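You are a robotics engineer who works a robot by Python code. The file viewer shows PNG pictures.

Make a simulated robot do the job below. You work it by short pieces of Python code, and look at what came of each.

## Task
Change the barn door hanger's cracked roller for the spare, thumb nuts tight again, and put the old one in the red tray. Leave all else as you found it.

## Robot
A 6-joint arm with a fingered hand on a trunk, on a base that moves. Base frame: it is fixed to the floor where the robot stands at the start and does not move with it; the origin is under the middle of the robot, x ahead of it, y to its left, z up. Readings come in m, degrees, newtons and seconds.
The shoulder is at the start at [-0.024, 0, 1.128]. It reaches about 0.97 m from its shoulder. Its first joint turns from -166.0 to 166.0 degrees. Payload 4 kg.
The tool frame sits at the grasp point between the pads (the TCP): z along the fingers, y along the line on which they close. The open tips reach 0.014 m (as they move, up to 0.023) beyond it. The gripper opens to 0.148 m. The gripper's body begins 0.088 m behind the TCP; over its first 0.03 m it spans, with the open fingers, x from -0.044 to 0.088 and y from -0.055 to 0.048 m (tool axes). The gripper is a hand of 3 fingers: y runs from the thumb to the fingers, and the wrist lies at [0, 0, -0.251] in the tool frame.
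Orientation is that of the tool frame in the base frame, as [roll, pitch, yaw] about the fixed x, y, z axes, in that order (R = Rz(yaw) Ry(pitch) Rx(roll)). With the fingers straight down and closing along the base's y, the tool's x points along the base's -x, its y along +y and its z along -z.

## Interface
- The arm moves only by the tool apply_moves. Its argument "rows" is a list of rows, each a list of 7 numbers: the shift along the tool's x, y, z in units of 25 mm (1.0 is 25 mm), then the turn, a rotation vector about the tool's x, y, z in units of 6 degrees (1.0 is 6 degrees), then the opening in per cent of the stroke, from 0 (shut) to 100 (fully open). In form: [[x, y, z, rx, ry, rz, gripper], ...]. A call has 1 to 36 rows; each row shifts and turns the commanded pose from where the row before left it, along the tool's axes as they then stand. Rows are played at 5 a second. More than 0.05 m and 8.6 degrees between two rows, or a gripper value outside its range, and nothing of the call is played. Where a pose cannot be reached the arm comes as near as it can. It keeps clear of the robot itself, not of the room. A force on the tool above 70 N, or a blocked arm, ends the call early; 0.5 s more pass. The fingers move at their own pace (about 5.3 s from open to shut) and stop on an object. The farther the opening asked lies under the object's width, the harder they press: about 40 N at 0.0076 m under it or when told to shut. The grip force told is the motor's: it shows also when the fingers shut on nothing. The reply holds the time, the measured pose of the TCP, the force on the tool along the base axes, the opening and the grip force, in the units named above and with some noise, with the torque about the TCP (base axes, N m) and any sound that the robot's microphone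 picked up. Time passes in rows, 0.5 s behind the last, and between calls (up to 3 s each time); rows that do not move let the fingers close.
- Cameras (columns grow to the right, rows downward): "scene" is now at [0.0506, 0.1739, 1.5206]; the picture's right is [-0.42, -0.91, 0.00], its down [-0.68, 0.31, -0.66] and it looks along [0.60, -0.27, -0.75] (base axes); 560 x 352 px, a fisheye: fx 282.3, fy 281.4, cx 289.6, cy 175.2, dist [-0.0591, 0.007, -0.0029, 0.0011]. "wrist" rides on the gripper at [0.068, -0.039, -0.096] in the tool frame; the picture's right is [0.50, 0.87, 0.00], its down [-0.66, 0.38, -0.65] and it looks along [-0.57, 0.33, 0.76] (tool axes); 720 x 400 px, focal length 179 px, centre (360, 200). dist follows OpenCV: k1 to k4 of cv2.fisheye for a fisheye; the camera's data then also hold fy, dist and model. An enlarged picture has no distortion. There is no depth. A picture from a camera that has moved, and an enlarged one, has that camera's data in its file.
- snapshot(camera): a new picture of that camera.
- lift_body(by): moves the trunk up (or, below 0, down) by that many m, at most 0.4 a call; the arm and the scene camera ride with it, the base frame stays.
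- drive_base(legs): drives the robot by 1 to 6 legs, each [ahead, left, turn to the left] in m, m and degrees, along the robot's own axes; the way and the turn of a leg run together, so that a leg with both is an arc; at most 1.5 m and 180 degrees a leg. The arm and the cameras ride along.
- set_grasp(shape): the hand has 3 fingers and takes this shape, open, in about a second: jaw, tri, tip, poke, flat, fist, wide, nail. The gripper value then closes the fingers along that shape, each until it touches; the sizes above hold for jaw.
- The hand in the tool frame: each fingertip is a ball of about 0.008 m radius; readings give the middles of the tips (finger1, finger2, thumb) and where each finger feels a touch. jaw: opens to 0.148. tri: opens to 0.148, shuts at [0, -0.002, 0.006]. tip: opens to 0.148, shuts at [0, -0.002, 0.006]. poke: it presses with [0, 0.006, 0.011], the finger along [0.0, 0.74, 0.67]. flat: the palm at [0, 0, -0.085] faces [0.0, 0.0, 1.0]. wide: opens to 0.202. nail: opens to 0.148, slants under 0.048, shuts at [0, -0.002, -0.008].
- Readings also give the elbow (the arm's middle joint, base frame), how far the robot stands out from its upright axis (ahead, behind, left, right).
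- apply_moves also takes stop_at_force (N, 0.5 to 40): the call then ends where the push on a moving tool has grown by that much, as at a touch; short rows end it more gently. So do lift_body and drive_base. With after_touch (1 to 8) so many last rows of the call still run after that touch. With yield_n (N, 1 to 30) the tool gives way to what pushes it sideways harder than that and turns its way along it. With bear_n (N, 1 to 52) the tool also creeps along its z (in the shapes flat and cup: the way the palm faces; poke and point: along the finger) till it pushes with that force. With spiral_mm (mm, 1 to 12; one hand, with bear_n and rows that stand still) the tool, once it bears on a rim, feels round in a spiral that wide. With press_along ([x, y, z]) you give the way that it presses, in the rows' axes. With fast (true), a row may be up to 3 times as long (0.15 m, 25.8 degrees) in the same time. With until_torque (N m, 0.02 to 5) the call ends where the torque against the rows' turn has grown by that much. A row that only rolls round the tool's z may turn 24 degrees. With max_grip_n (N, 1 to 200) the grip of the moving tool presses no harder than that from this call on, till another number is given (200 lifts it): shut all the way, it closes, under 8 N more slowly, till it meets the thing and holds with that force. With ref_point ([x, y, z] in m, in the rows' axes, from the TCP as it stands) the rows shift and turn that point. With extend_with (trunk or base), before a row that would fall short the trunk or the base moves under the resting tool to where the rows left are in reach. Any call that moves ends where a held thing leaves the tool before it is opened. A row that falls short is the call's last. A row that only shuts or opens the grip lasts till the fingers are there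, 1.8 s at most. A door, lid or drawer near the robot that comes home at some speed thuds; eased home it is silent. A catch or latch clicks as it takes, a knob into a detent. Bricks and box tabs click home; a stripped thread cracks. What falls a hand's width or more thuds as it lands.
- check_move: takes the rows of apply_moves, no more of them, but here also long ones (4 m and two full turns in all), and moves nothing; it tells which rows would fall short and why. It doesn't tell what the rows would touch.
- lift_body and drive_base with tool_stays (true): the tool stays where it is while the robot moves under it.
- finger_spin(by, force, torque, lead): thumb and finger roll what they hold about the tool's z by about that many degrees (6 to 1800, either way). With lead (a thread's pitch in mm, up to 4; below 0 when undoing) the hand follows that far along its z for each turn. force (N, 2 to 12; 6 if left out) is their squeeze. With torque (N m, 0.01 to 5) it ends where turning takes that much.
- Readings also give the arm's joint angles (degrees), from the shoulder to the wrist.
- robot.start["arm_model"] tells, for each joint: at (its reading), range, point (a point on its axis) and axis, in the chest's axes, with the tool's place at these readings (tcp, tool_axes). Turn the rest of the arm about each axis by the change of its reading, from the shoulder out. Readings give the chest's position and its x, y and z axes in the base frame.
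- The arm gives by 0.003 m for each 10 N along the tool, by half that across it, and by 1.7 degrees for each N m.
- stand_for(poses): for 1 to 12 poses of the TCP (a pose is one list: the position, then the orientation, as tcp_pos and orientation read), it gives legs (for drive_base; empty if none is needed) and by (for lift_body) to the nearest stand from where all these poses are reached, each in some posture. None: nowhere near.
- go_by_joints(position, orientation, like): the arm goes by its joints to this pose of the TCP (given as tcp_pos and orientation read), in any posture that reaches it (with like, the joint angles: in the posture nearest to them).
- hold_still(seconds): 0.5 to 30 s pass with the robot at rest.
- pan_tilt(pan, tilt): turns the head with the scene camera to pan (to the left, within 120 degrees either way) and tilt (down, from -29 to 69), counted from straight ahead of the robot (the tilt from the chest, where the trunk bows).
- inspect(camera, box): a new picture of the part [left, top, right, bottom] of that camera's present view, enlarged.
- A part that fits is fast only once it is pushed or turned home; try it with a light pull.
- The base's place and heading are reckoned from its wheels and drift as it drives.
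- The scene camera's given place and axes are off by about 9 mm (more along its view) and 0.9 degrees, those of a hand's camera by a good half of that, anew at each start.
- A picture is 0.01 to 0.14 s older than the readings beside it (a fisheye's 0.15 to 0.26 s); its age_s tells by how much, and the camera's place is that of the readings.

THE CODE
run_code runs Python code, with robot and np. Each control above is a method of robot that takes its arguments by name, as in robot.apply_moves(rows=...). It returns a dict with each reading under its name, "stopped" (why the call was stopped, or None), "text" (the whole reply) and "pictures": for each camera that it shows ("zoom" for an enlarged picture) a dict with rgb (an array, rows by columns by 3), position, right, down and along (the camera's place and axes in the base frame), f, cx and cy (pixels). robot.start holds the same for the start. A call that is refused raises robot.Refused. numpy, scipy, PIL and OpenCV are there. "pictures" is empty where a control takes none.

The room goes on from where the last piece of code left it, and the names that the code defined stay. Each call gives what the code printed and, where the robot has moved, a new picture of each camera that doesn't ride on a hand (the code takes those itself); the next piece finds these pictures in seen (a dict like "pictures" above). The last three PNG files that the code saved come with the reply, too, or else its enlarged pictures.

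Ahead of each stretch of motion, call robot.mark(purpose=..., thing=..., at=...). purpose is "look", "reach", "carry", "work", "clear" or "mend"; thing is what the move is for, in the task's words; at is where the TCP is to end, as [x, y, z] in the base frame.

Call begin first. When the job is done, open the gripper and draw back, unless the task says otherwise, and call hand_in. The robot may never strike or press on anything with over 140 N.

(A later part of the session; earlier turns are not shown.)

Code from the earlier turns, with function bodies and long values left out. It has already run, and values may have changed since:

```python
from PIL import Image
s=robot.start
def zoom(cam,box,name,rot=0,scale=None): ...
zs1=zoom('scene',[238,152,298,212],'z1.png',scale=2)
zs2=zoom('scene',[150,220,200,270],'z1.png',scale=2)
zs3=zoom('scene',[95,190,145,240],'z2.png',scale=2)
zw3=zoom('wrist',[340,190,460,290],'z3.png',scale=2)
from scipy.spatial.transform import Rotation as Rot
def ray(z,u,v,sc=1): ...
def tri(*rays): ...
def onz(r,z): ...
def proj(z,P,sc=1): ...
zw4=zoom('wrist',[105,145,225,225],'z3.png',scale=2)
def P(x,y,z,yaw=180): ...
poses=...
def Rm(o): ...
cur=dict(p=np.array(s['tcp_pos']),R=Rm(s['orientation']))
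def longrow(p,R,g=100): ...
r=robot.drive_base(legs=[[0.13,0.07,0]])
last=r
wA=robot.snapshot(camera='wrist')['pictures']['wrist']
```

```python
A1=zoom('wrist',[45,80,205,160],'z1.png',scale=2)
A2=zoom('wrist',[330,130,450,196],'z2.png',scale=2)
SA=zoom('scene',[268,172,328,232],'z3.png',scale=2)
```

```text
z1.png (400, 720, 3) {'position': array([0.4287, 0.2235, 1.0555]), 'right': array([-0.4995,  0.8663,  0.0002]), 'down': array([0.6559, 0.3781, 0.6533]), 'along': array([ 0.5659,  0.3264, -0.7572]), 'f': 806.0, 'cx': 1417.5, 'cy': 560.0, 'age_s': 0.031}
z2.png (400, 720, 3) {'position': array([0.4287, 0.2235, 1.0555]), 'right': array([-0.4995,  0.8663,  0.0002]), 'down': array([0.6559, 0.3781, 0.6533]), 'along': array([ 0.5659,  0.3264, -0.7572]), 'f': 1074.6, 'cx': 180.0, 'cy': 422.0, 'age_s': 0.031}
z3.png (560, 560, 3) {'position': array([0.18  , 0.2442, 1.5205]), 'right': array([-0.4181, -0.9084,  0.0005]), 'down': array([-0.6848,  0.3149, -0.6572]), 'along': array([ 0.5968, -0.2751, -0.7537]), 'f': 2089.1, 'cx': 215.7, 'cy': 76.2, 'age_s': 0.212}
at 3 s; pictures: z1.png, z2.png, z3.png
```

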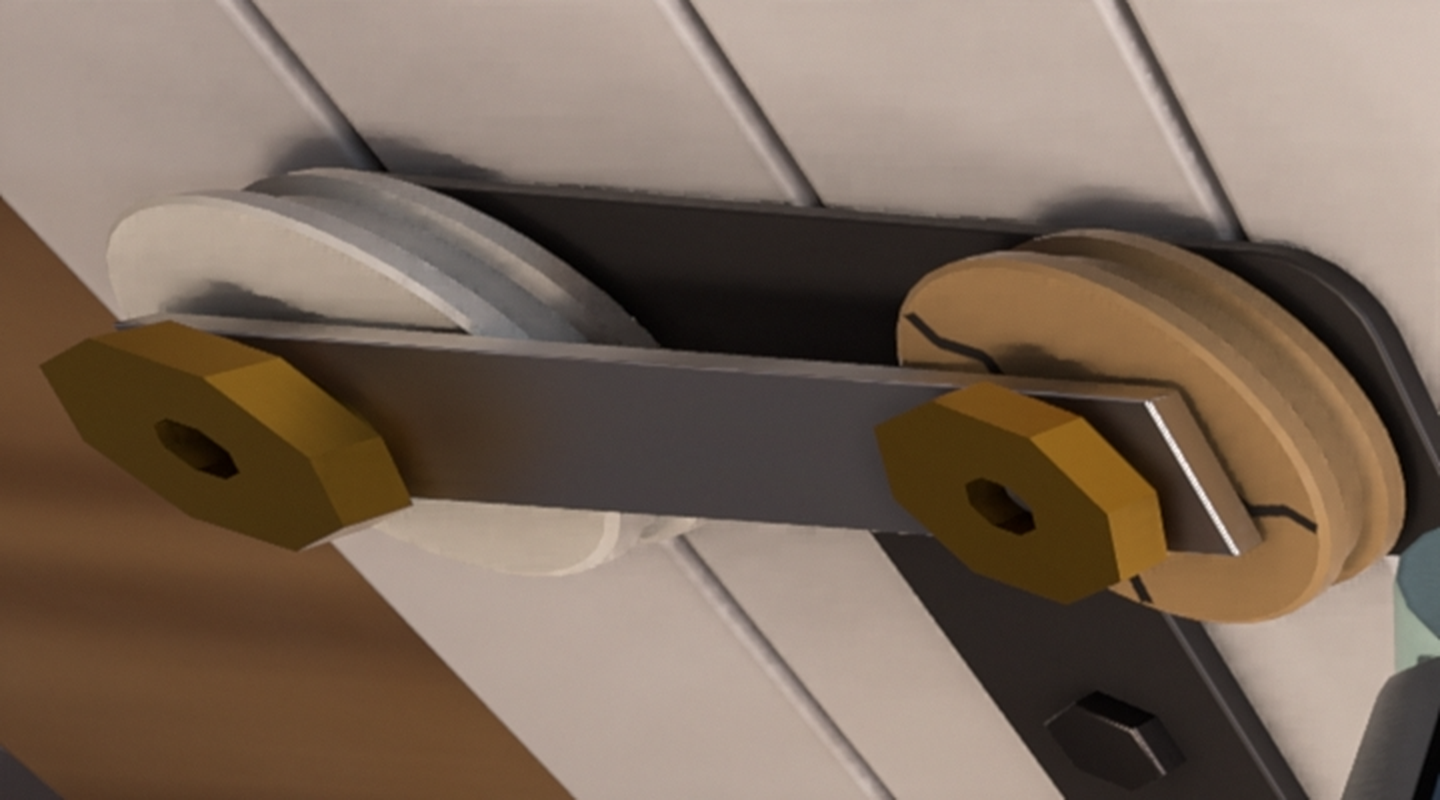

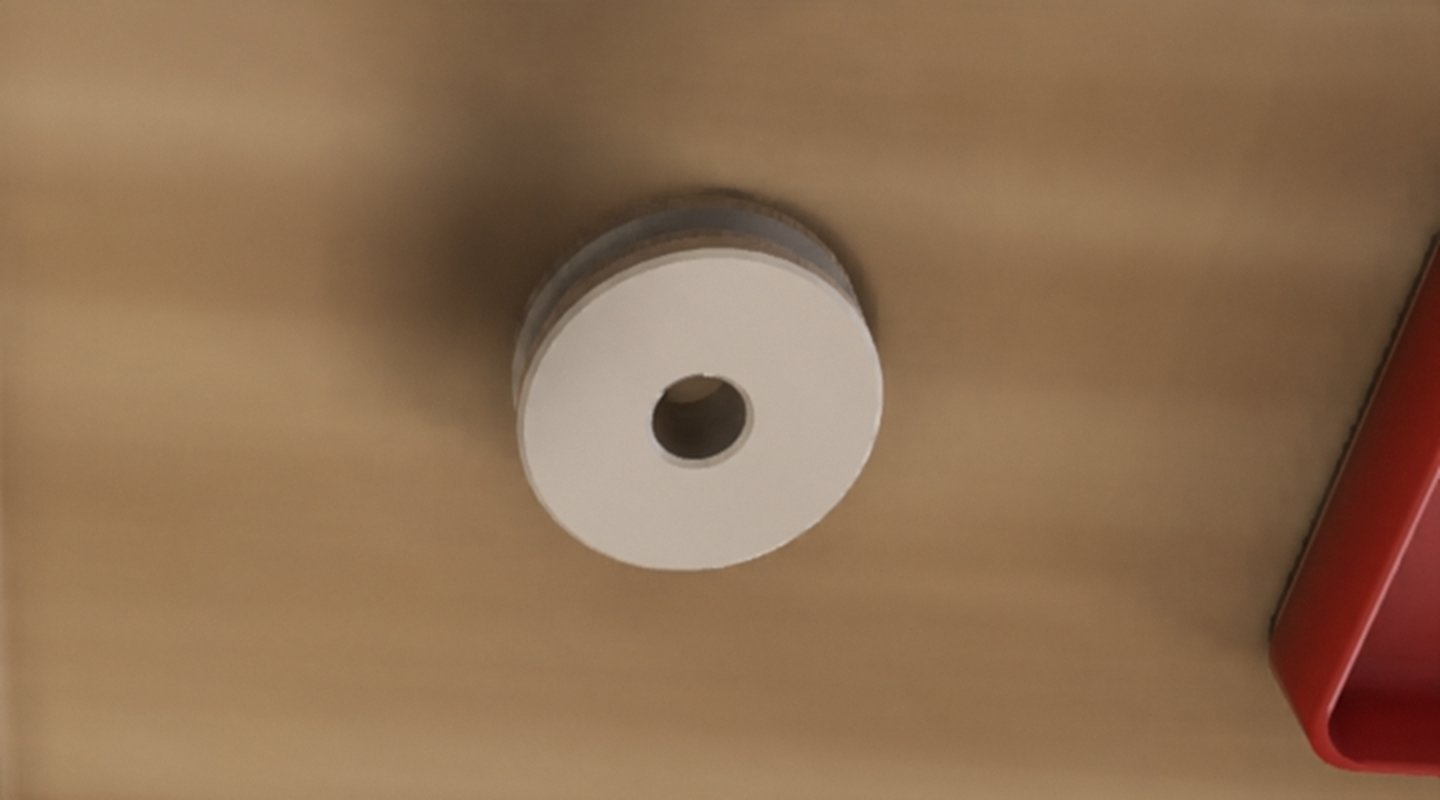

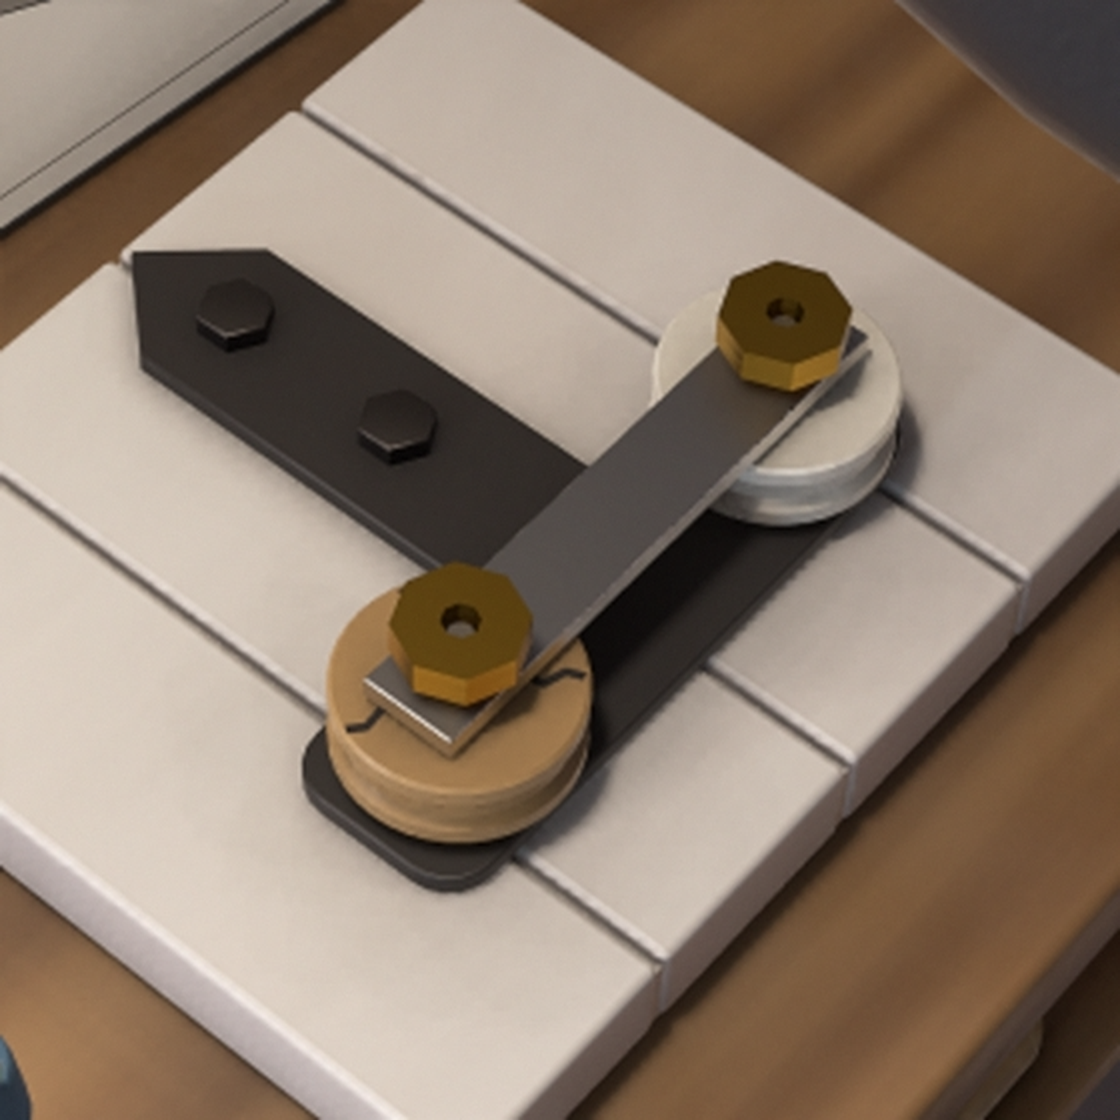

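```python
A3=zoom('wrist',[90,195,200,350],'z1.png',rot=180,scale=2)
A4=zoom('wrist',[130,195,290,260],'z2.png',rot=180,scale=2)
SA2=zoom('scene',[120,235,235,350],'z3.png',scale=2)
```

```text
z1.png (400, 720, 3) {'position': array([0.4287, 0.2235, 1.0555]), 'right': array([-0.4995,  0.8663,  0.0002]), 'down': array([0.6559, 0.3781, 0.6533]), 'along': array([ 0.5659,  0.3264, -0.7572]), 'f': 462.2, 'cx': 914.8, 'cy': 12.9, 'age_s': 0.031}
z2.png (400, 720, 3) {'position': array([0.4287, 0.2235, 1.0555]), 'right': array([-0.4995,  0.8663,  0.0002]), 'down': array([0.6559, 0.3781, 0.6533]), 'along': array([ 0.5659,  0.3264, -0.7572]), 'f': 806.0, 'cx': 1035.0, 'cy': 76.2, 'age_s': 0.031}
z3.png (560, 560, 3) {'position': array([0.18  , 0.2442, 1.5205]), 'right': array([-0.4181, -0.9084,  0.0005]), 'down': array([-0.6848,  0.3149, -0.6572]), 'along': array([ 0.5968, -0.2751, -0.7537]), 'f': 805.8, 'cx': 716.7, 'cy': -177.3, 'age_s': 0.212}
at 3 s; pictures: z1.png, z2.png, z3.png
```

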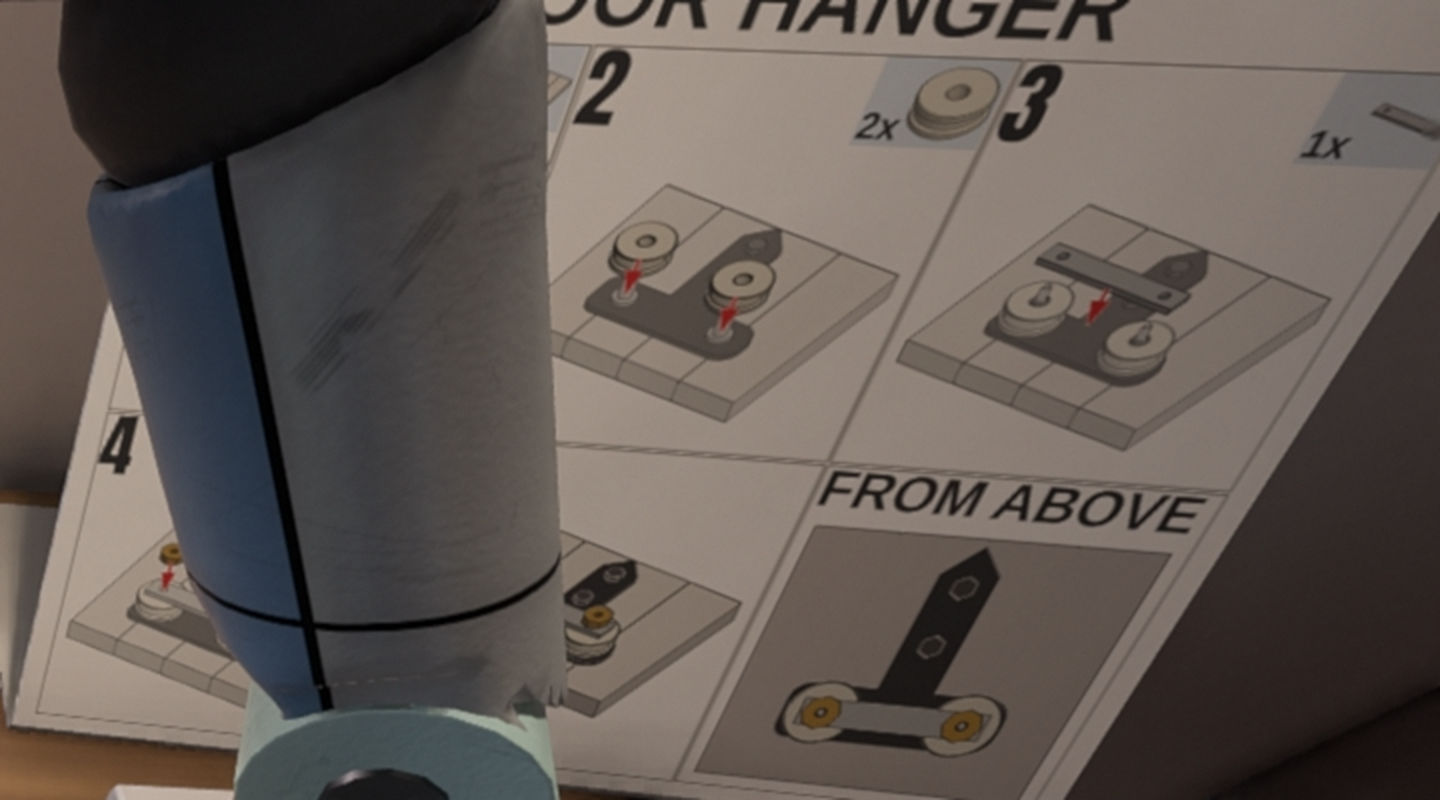

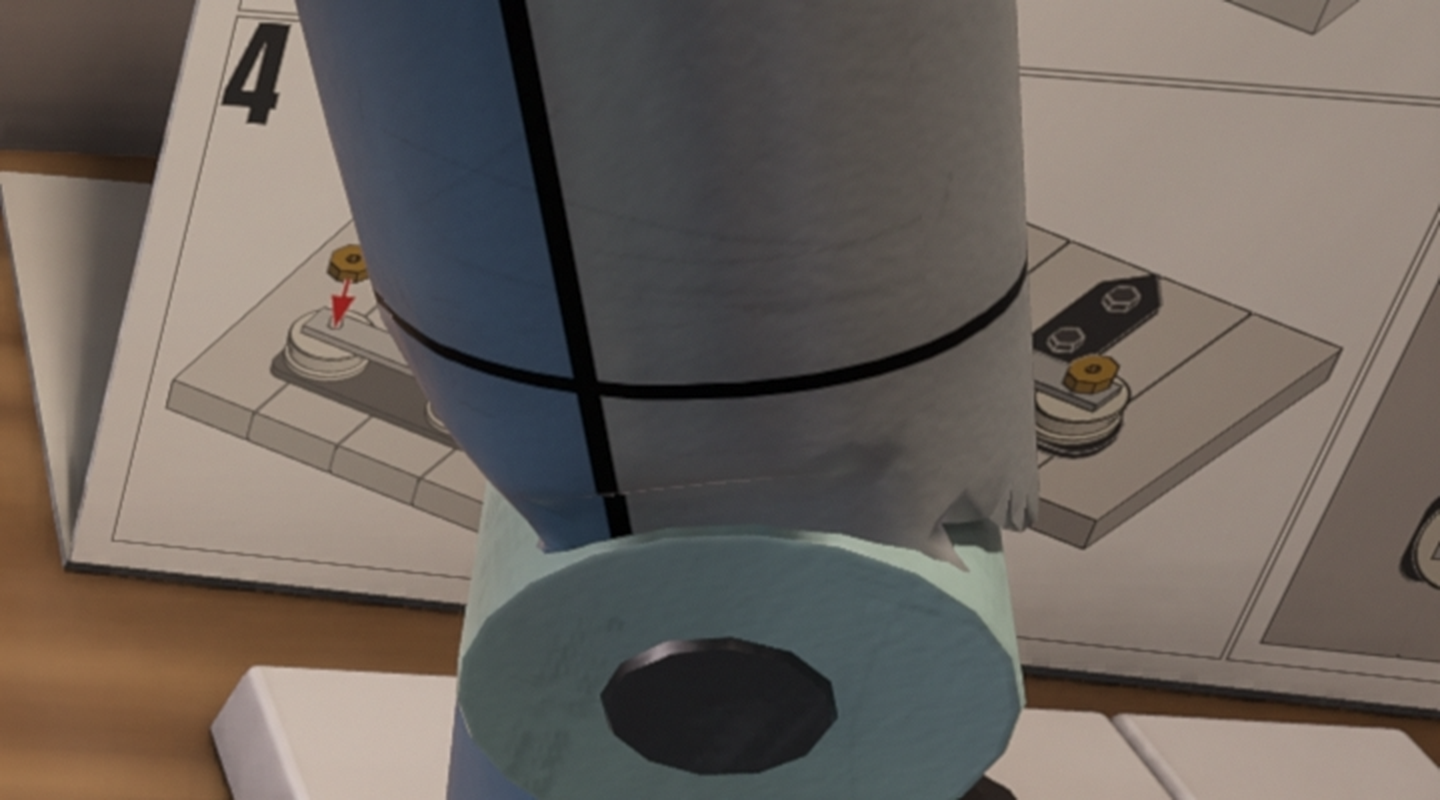

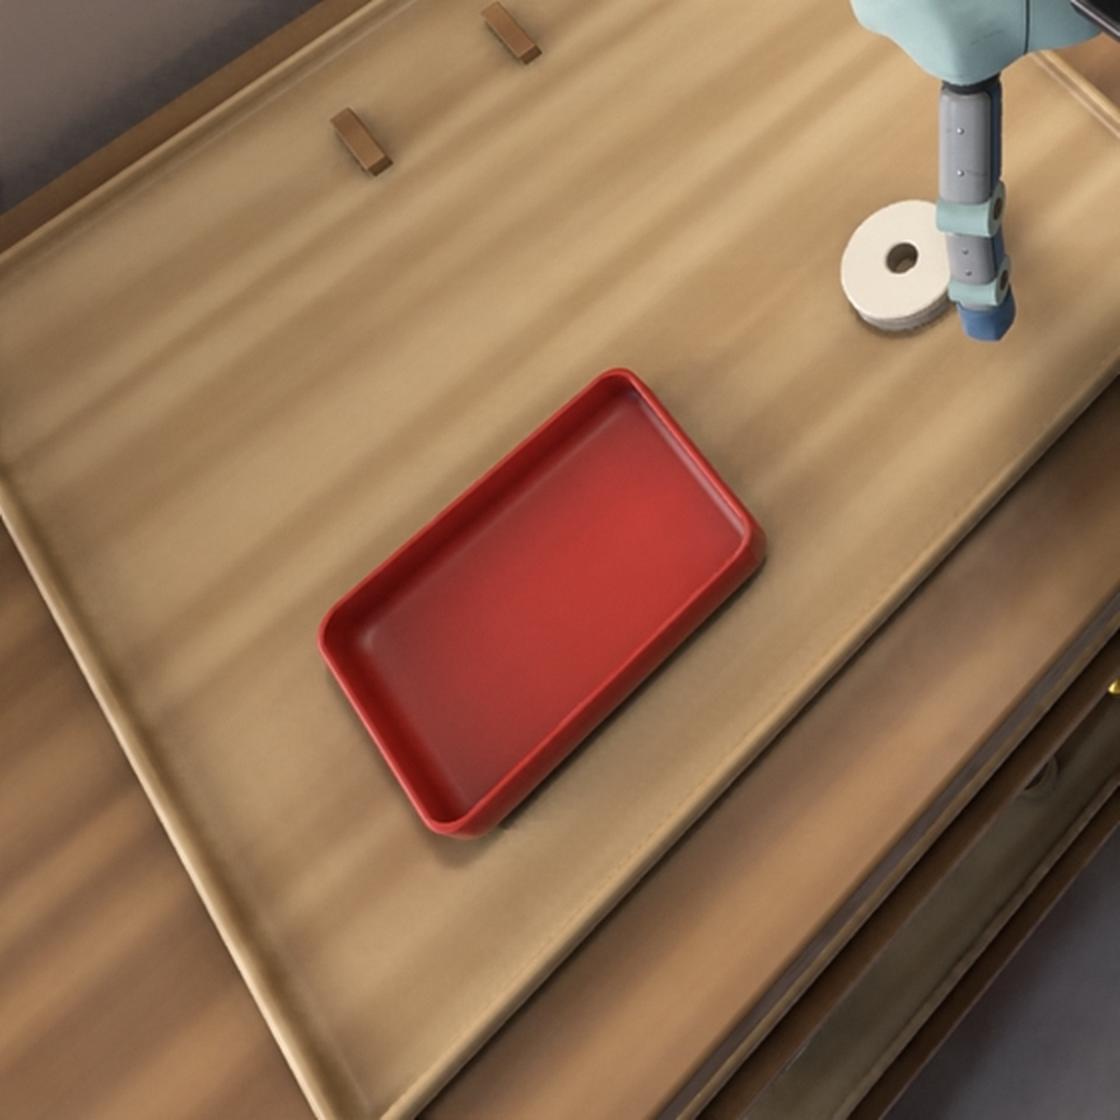

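```python
print(tri(ray(SA,461,620,2),ray(A1,1000,506,2)),tri(ray(SA,785,312,2),ray(A1,197,448,2)),tri(ray(SA2,902,258,2),ray(A2,702,420,2)))
from scipy.spatial.transform import Slerp
from scipy.interpolate import interp1d
def Ry(yaw): return Rm([180,0,yaw])
state=dict(g=100.0)
def pose(r=None):
    r=r or last
    return np.array(r['tcp_pos'],float),Rm(r['orientation'])
KEYS=['time','tcp_pos','orientation','wrist_force','wrist_torque','grip_width','grasp_force','fingertips','joint angles']
SKIP=('elbow','trunk travel','robot x','stands out','chest','head pan','shape')
def show(r):
    print('\n'.join(l for l in r['text'].split('\n') if not l.startswith(SKIP)));print('--')
def rows_from(p0,R0,ps,Rs,gs):
    rows=[];p=p0;R=R0
    for q,Q,g in zip(ps,Rs,gs):
        d=R.inv().apply(q-p)/0.025;rv=np.degrees((R.inv()*Q).as_rotvec())/6
        rows.append([*map(float,d),*map(float,rv),float(g)]);p=q;R=Q
    return rows
def smooth_path(pts,rad=0.03):
    pts=[np.array(p,float) for p in pts];out=[pts[0]]
    for i in range(1,len(pts)-1):
        a,b,c=pts[i-1],pts[i],pts[i+1]
        la,lc=np.linalg.norm(b-a),np.linalg.norm(c-b)
        ra,rc=min(rad,la*.5),min(rad,lc*.5)
        A=b+(a-b)/la*ra;C=b+(c-b)/lc*rc
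        for t in np.linspace(0,1,12): out.append((1-t)**2*A+2*t*(1-t)*b+t*t*C)
    out.append(pts[-1]);return np.array(out)
def plan(way,R1=None,g=None,step=0.03,rad=0.03,nmin=2,start=None,gspan=(0,1),rspan=(0,1)):
    p0,R0=start or pose()
    R1=R0 if R1 is None else R1
    g0=state['g'];g=g0 if g is None else g
    path=smooth_path([p0]+list(way),rad)
    sl=np.r_[0,np.cumsum(np.linalg.norm(np.diff(path,axis=0),axis=1)+1e-9)]
    ang=np.degrees((R0.inv()*R1).magnitude())/(rspan[1]-rspan[0])
    n=max(nmin,int(np.ceil(sl[-1]*1.3/step)),int(np.ceil(ang*1.3/8)))
    t=np.arange(1,n+1)/n;u=0.5*t+0.5*(3*t**2-2*t**3)
    ps=interp1d(sl,path,axis=0)(np.clip(u*sl[-1],0,sl[-1]))
    f=lambda sp:np.clip((u-sp[0])/(sp[1]-sp[0]),0,1)
    Rs=Slerp([0,1],Rot.concatenate([R0,R1]))(f(rspan))
    return rows_from(p0,R0,ps,[Rs[i] for i in range(n)],g0+(g-g0)*f(gspan))
def play(rows,quiet=False,**k):
    global last
    r=robot.apply_moves(rows=rows,**k);last=r;state['g']=rows[-1][6]
    if not quiet: show(r)
    return r
def go(way,R1=None,g=None,step=0.03,rad=0.03,nmin=2,gspan=(0,1),rspan=(0,1),**k):
    return play(plan(way,R1,g,step,rad,nmin,gspan=gspan,rspan=rspan),**k)
def wsnap(name='w.png'):
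    w=robot.snapshot(camera='wrist')['pictures']['wrist']
    Image.fromarray(w['rgb']).resize((1440,800),Image.LANCZOS).save(name);return w
YAW=114
tgt=[0.612,0.036,0.885]
robot.mark(purpose='reach',thing='left thumb nut',at=tgt)
go([tgt],Ry(YAW),g=55,step=0.035)
wB=wsnap();print({a:b for a,b in wB.items() if a!='rgb'})
```

```text
(array([0.6217, 0.0397, 0.8264]), [0.0073, 0.0073]) (array([ 0.6689, -0.0583,  0.8228]), [0.0086, 0.0086]) (array([0.5472, 0.3556, 0.7519]), [0.0036, 0.0036])
time: 5.3
tcp_pos: [0.6095, 0.0345, 0.8854]
orientation: [-179.9, -0.4, 114.1]
wrist_force: [0.1, -0.3, -0.2]
wrist_torque: [0.0, -0.04, 0.0]
grip_width: 0.0732
grasp_force: 0.0
fingertips: [[0.0372, 0.021, 0.0071], [-0.0374, 0.0225, 0.0044], [0.0003, -0.0453, 0.0066]]
joint angles: [4.1, 32.7, 0.0, 103.2, 1.4, 37.0, -29.4]
joints allow a turn about the tool's z of: [200.0, -140.0]
--
{'position': array([0.5464, 0.0809, 0.9801]), 'right': array([0.5869, 0.8097, 0.003 ]), 'down': array([ 0.6146, -0.4479,  0.6494]), 'along': array([ 0.5271, -0.3793, -0.7604]), 'f': 179.1, 'cx': 360.0, 'cy': 200.0, 'age_s': 0.027}
at 5 s; pictures: scene, w.png
```

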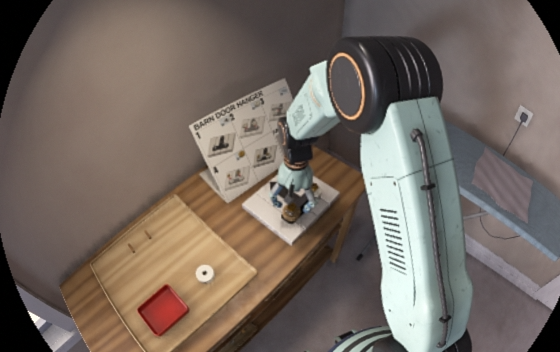

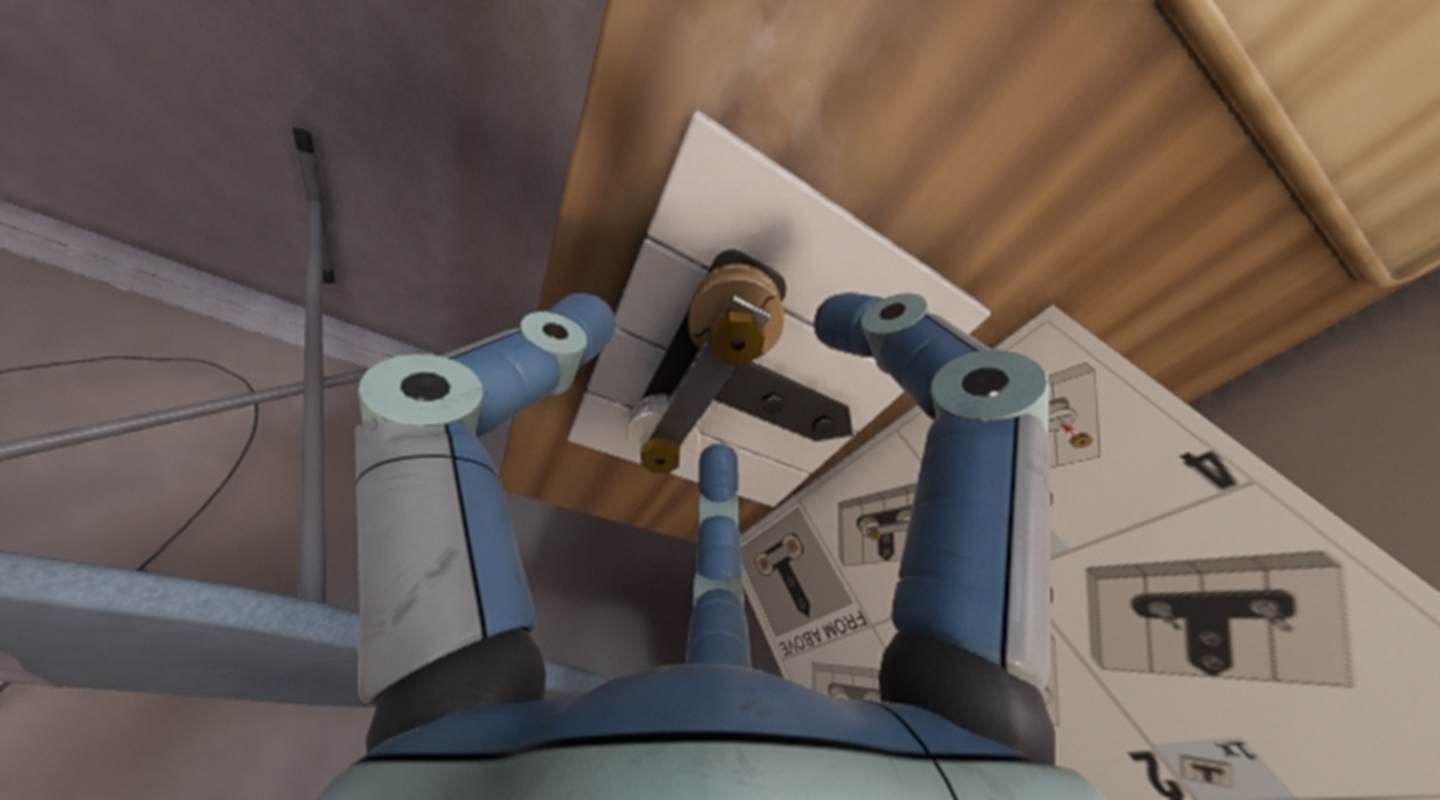

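```python
B1=zoom('wrist',[310,122,430,188],'z1.png',scale=2)
B2=zoom('wrist',[305,178,425,244],'z2.png',scale=2)
SB=zoom('scene',[262,165,327,230],'z3.png',scale=2)
```

```text
z1.png (400, 720, 3) {'position': array([0.5464, 0.0809, 0.9801]), 'right': array([0.5869, 0.8097, 0.003 ]), 'down': array([ 0.6146, -0.4479,  0.6494]), 'along': array([ 0.5271, -0.3793, -0.7604]), 'f': 1074.6, 'cx': 300.0, 'cy': 470.0, 'age_s': 0.027}
z2.png (400, 720, 3) {'position': array([0.5464, 0.0809, 0.9801]), 'right': array([0.5869, 0.8097, 0.003 ]), 'down': array([ 0.6146, -0.4479,  0.6494]), 'along': array([ 0.5271, -0.3793, -0.7604]), 'f': 1074.6, 'cx': 330.0, 'cy': 134.0, 'age_s': 0.027}
z3.png (560, 560, 3) {'position': array([0.1796, 0.2441, 1.5206]), 'right': array([-0.4182, -0.9084,  0.    ]), 'down': array([-0.6844,  0.315 , -0.6576]), 'along': array([ 0.5973, -0.275 , -0.7534]), 'f': 2089.1, 'cx': 242.1, 'cy': 109.8, 'age_s': 0.208}
at 5 s; pictures: z1.png, z2.png, z3.png
```

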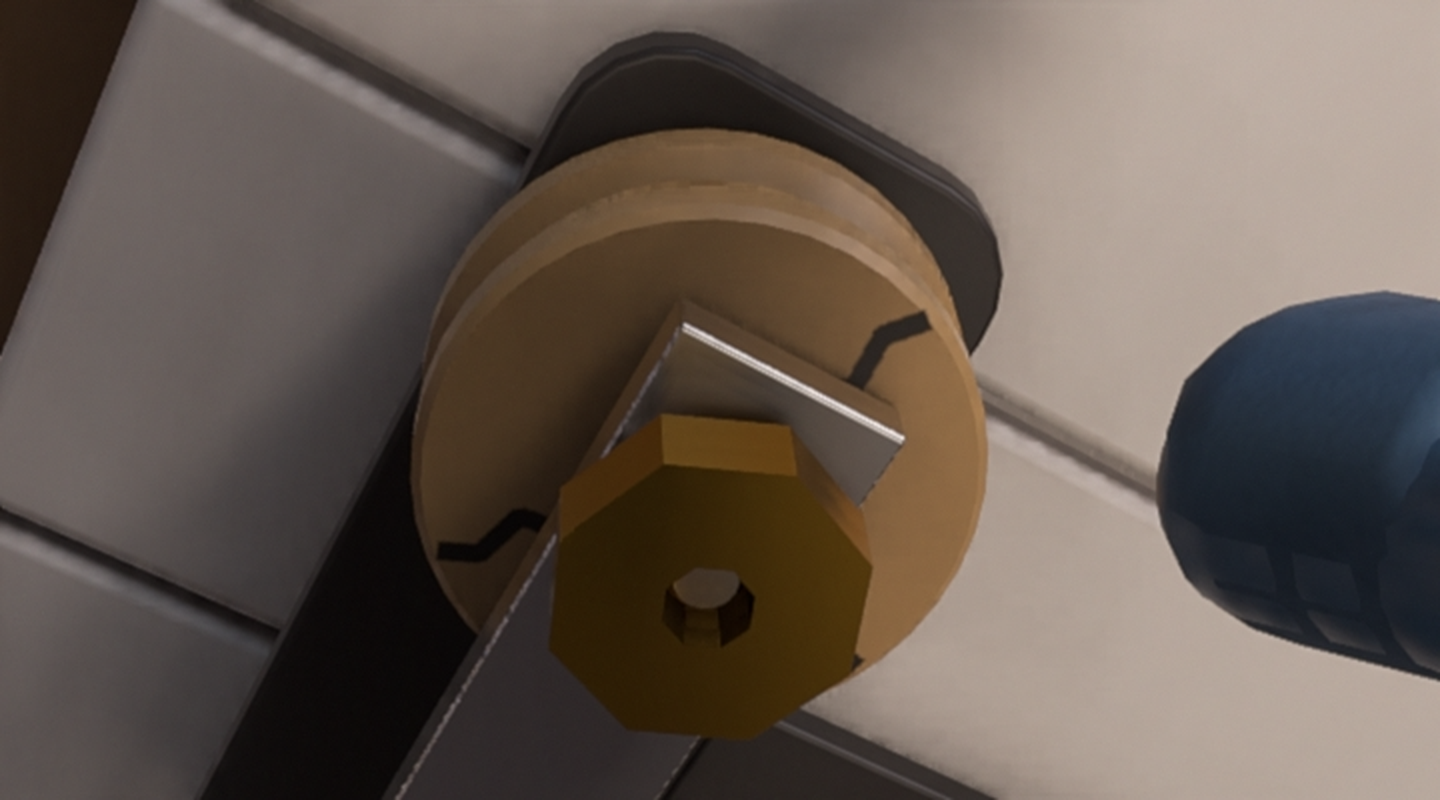

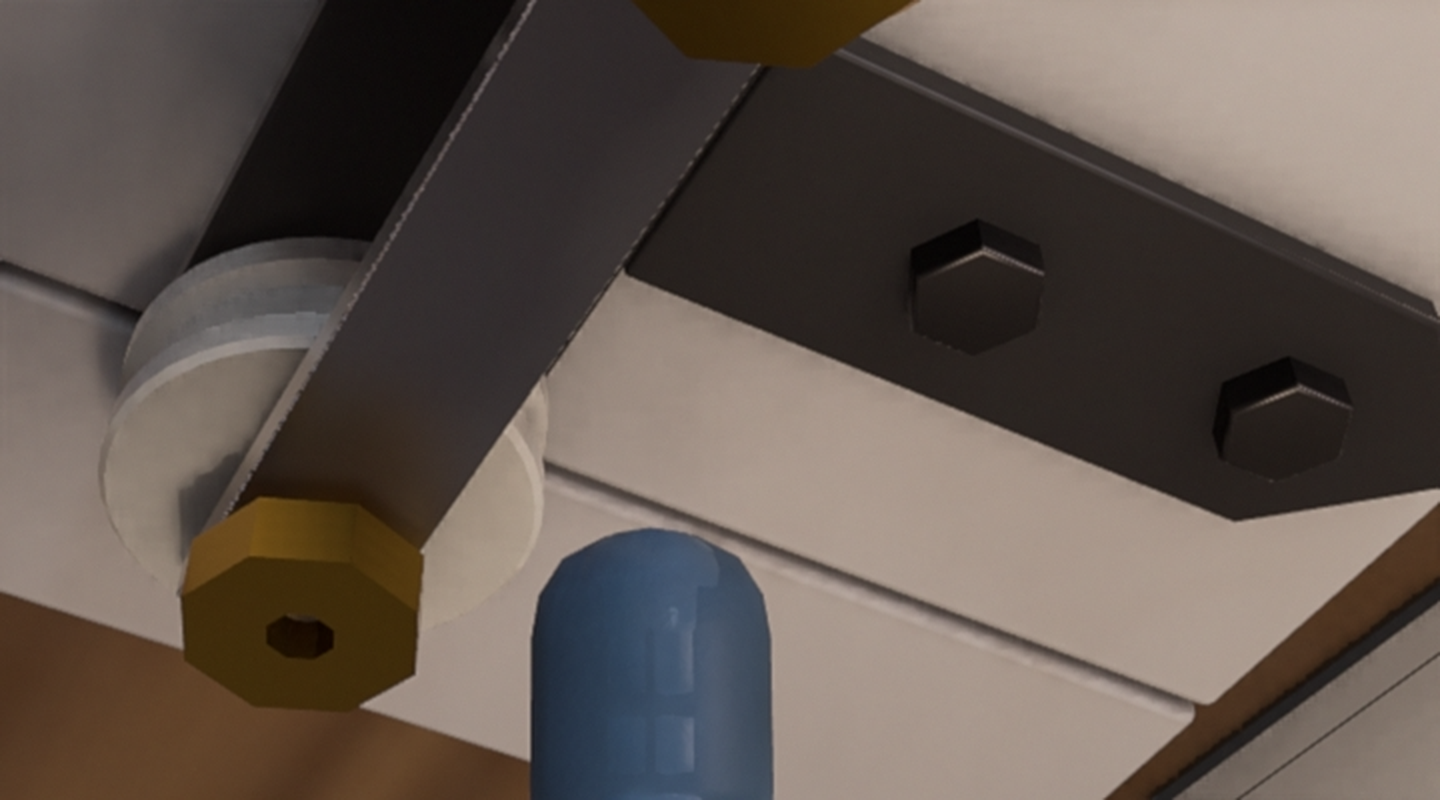

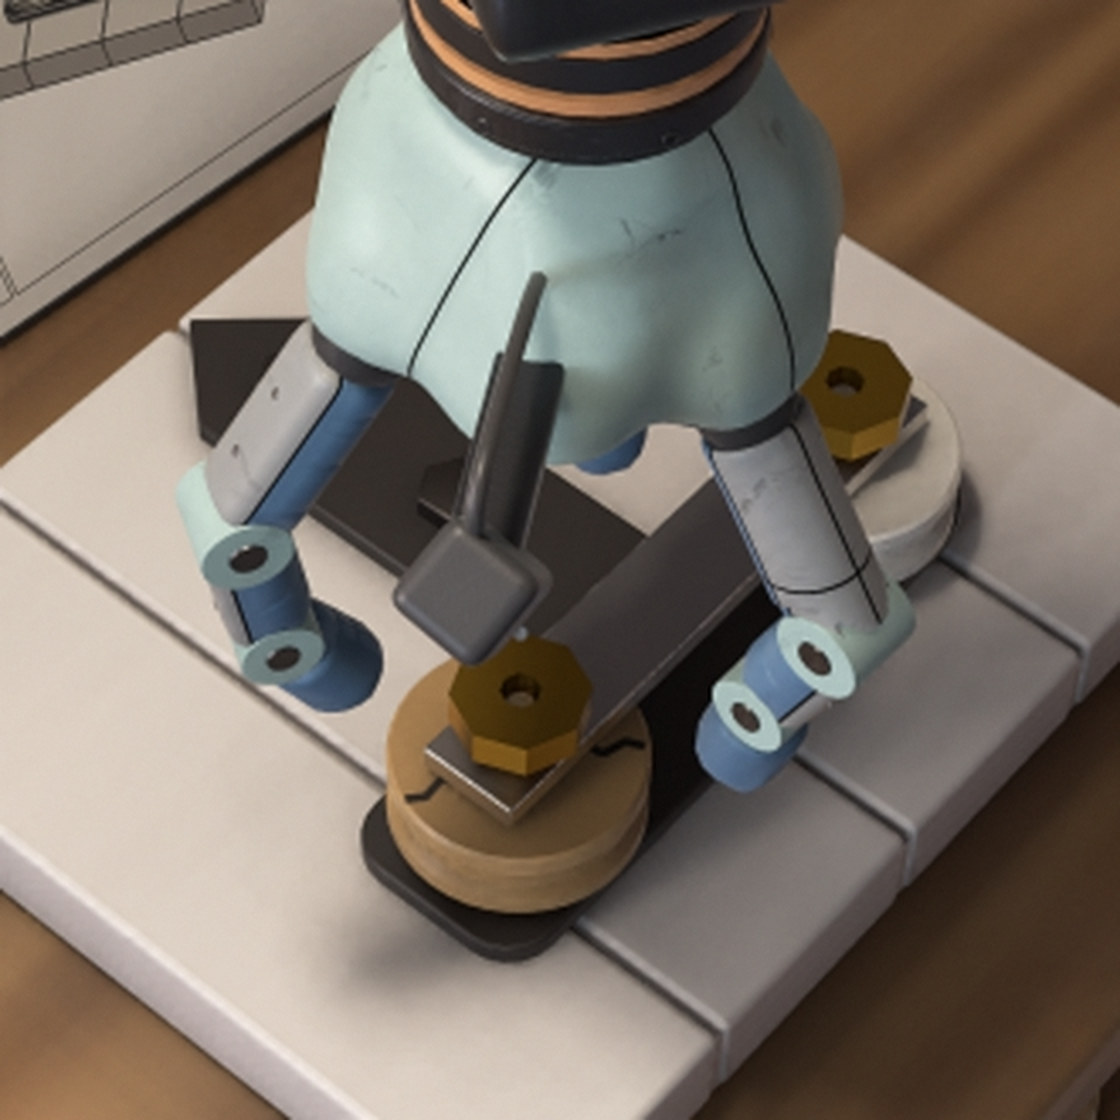

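```python
_=zoom('scene',[180,75,310,205],'z1.png',scale=2)
_=zoom('wrist',[540,265,680,345],'z2.png',scale=2,rot=180)
```

```text
z1.png (560, 560, 3) {'position': array([0.1796, 0.2441, 1.5206]), 'right': array([-0.4182, -0.9084,  0.    ]), 'down': array([-0.6844,  0.315 , -0.6576]), 'along': array([ 0.5973, -0.275 , -0.7534]), 'f': 1089.1, 'cx': 476.2, 'cy': 436.7, 'age_s': 0.208}
z2.png (400, 720, 3) {'position': array([0.5464, 0.0809, 0.9801]), 'right': array([0.5869, 0.8097, 0.003 ]), 'down': array([ 0.6146, -0.4479,  0.6494]), 'along': array([ 0.5271, -0.3793, -0.7604]), 'f': 895.5, 'cx': -890.0, 'cy': -325.0, 'age_s': 0.027}
at 5 s; pictures: z1.png, z2.png
```

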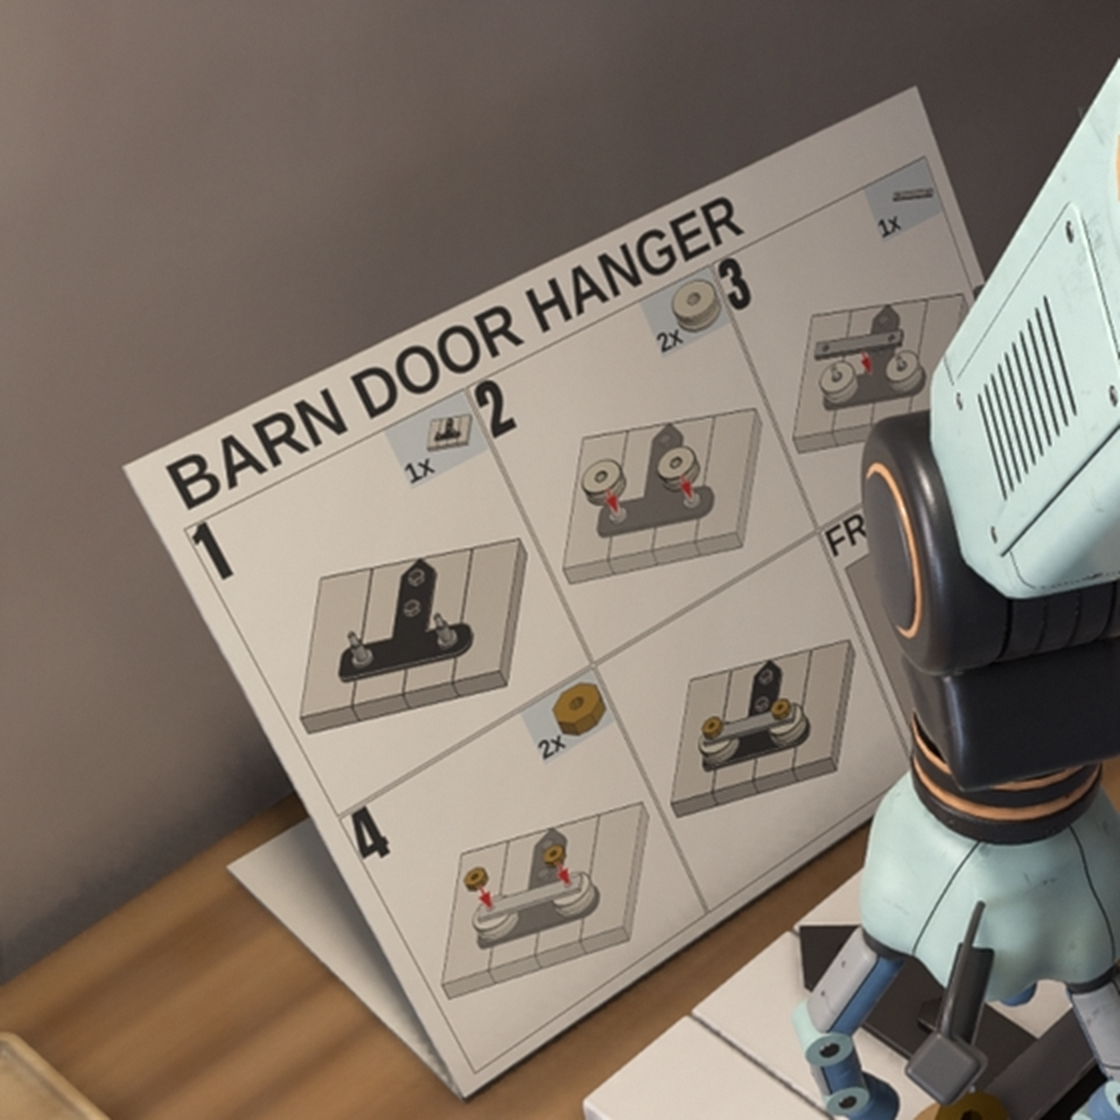

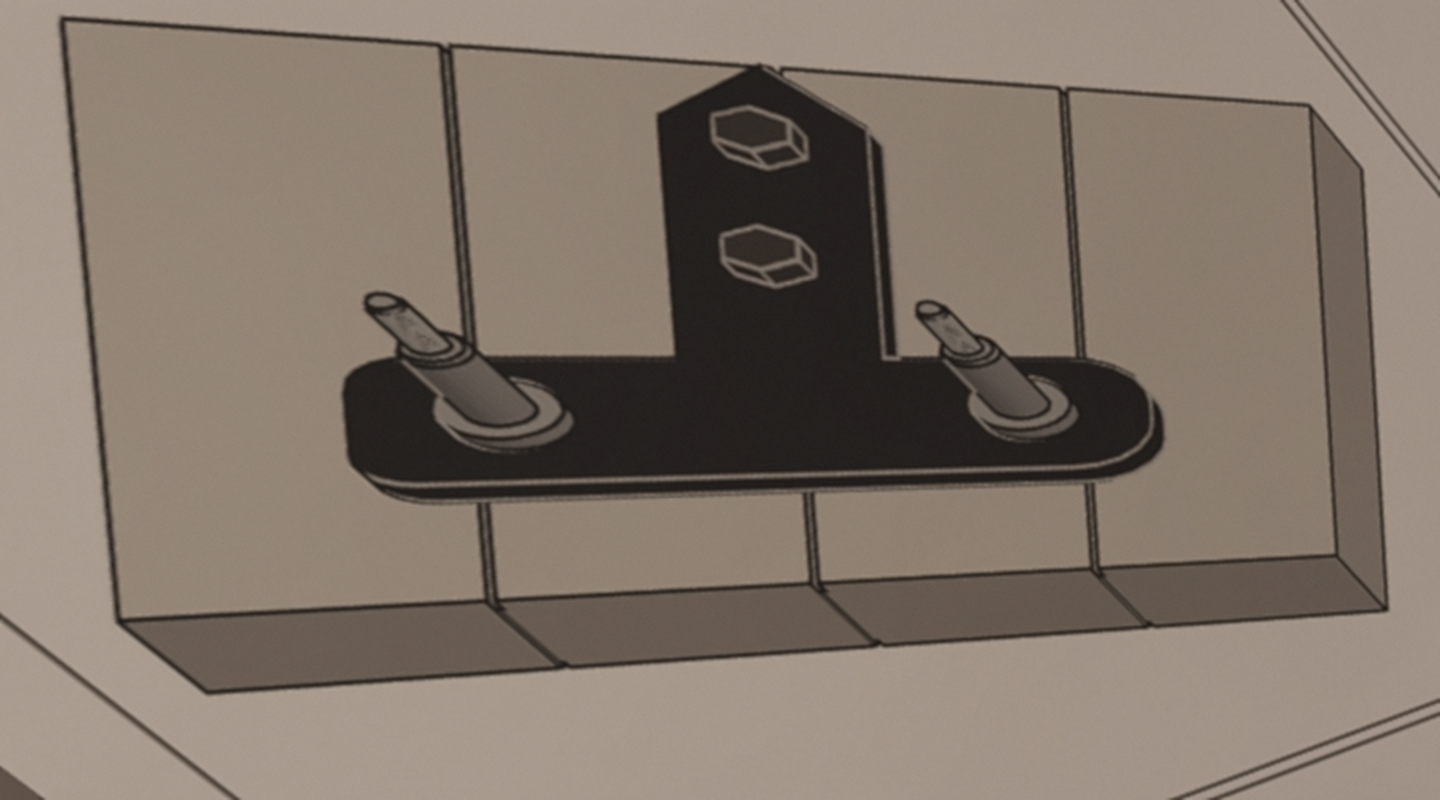

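```python
from scipy.optimize import least_squares
# observation: (picture, kind, viewgroup, point name, u, v) in 2x pixels
OBS=[]
def add(z,kind,grp,**pts):
    for n,(u,v) in pts.items(): OBS.append((z,kind,grp,n,u,v))
add(A1,'w','A',nL=(1000,506),nR=(197,448),bNL=(1148,403),bFL=(1238,554),bNR=(118,325),b1=(1105,746))
add(A2,'w','A',sp=(702,420))
add(B1,'w','B',nL=(709,607),bNL=(684,327),bFL=(903,439))
add(B2,'w','B',nR=(300,637),b1=(977,302),b2=(1284,435),sc=(1236,520))
add(SA,'s','SA',nL=(461,620),nR=(785,312),bNL=(451,745),bFL=(365,680),bNR=(868,338),b1=(398,420),b2=(235,308),sc=(268,250))
add(SA2,'s','SA',sp=(902,258),r1=(510,28),r2=(359,138))
add(zs1,'s','S0',nL=(390,582),nR=(725,313),bNL=(381,695),bFL=(303,642),bNR=(809,340),b1=(375,423))
add(zs2,'s','S0',sp=(597,507)); add(zs3,'s','S0',r1=(790,448),r2=(461,659))
add(zw4,'w','W0',nR=(587,632),bNR=(520,530)); add(zw3,'w','W0',sp=(563,234),r1=(610,640),r2=(795,646))
def corr(z,c,gv=None,base=None):
    M=np.array([z['right'],z['down'],z['along']]).T
    M=Rot.from_matrix(M).as_matrix()
    p=np.array(z['position'])+M@c[:3];M=M@Rot.from_rotvec(c[3:6]).as_matrix()
    if gv is not None:
        p=p+gv[:3];M=Rot.from_rotvec(gv[3:]).as_matrix()@M
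    if base is not None:
        Q=Rot.from_rotvec([0,0,base[2]]).as_matrix();p=Q@p+[base[0],base[1],0];M=Q@M
    return dict(position=p,right=M[:,0],down=M[:,1],along=M[:,2],f=z['f'],cx=z['cx'],cy=z['cy'])
LEVEL=[('nL','nR'),('bNL','bFL'),('bNL','bNR'),('b1','b2'),('r1','r2')]
EXTRA=[]
def BA(verbose=True):
    names=sorted({o[3] for o in OBS});grps=sorted({o[2] for o in OBS})
    X0=[]
    for n in names:
        rs=[ray(o[0],o[4],o[5],2) for o in OBS if o[3]==n]
        X0.append(tri(*rs)[0] if len(rs)>1 else onz(rs[0],0.8))
    x0=np.r_[np.zeros(15+6*len(grps)),np.ravel(X0)]
    def un(x):
        return x[:6],x[6:12],x[12:15],dict(zip(grps,x[15:15+6*len(grps)].reshape(-1,6))),dict(zip(names,x[15+6*len(grps):].reshape(-1,3)))
    def res(x):
        cw,cs,b,G,X=un(x);out=[];cache={}
        for z,k,g,n,u,v in OBS:
            if id(z) not in cache: cache[id(z)]=corr(z,cw if k=='w' else cs,G[g],b if g in('S0','W0') else None)
            out+=list((proj(cache[id(z)],X[n],2)-[u,v])/2.0)
        out+=list(cw[:3]/0.003)+list(cw[3:]/np.radians(.35))+list(cs[:3]/0.007)+list(cs[3:]/np.radians(.6))+list(b/[.004,.004,.006])
        for g in grps: out+=list(G[g][:3]/0.0003)+list(G[g][3:]/np.radians(.06))
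        for a,c in LEVEL: out.append((X[a][2]-X[c][2])/0.0003)
        for f in EXTRA: out+=list(f(cw,cs,G,X))
        return np.array(out)
    so=least_squares(res,x0,x_scale=0.001)
    cw,cs,b,G,X=un(so.x);sd=np.sqrt(np.diag(np.linalg.inv(so.jac.T@so.jac)));S=un(sd)
    if verbose:
        print('cost',so.cost,'cw',cw[:3],np.degrees(cw[3:]),'sd',S[0][:3],'\ncs',cs[:3],np.degrees(cs[3:]),'base',b)
        for n in names: print(n,X[n],S[4][n])
        rr=so.fun[:2*len(OBS)].reshape(-1,2)*2
        print('big',[(o[2],o[3],r.round(1)) for o,r in zip(OBS,rr) if np.abs(r).max()>3])
    return cw,cs,G,X
cw,cs,G,X=BA()
print(np.linalg.norm(X['nL']-X['nR']),np.degrees(np.arctan2(*(X['nL']-X['nR'])[[1,0]])),np.linalg.norm(X['bNL']-X['bFL']),np.linalg.norm(X['bNL']-X['bNR']))
p,R=pose()
for t in last['fingertips']:
    T=p+R.apply(t);print(proj(wB,T,2),proj(corr(wB,cw),T,2),proj(corr(SB,cs),T,2))
print(R.inv().apply(wB['position']-p))
B3=zoom('wrist',[255,130,465,250],'z1.png',scale=2)
lastB=last
```

```text
cost 12.518572565273821 cw [ 0.0029 -0.0029 -0.002 ] [-0.2644 -0.1367  0.3012] sd [0.0014 0.002  0.0025] 
cs [-0.0067 -0.0009 -0.0019] [ 0.6441  0.0241 -1.02  ] base [-0.0011  0.002  -0.0028]
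b1 [0.7166 0.0109 0.7751] [0.0031 0.0019 0.004 ]
b2 [0.762  0.032  0.7751] [0.0035 0.002  0.004 ]
bFL [0.6378 0.053  0.8009] [0.0023 0.0014 0.0038]
bNL [0.6169 0.0429 0.8009] [0.0021 0.0014 0.0038]
bNR [ 0.6779 -0.0861  0.8009] [0.0028 0.0022 0.0038]
nL [0.6341 0.0331 0.8156] [0.0023 0.0015 0.0037]
nR [ 0.6811 -0.0661  0.8155] [0.0028 0.0021 0.0037]
r1 [0.7516 0.5168 0.7541] [0.005  0.0047 0.0058]
r2 [0.7175 0.5886 0.7541] [0.0049 0.0054 0.0058]
sc [0.7783 0.0176 0.7709] [0.0046 0.0023 0.0048]
sp [0.5429 0.3524 0.7651] [0.0025 0.0027 0.0052]
big []
0.10975102255369466 115.30454716516823 0.023227297195146365 0.14275217731090203
[832.9154 327.6216] [822.791  335.4551] [353.3229 653.7292]
[719.9707 465.2102] [714.6392 469.2685] [605.6769 416.0395]
[593.2738 325.3133] [587.023  334.6266] [748.3053 729.0935]
[ 0.0688 -0.0388 -0.0942]
z1.png (400, 720, 3) {'position': array([0.5464, 0.0809, 0.9801]), 'right': array([0.5869, 0.8097, 0.003 ]), 'down': array([ 0.6146, -0.4479,  0.6494]), 'along': array([ 0.5271, -0.3793, -0.7604]), 'f': 597.0, 'cx': 360.0, 'cy': 233.3, 'age_s': 0.027}
at 5 s; pictures: z1.png
```

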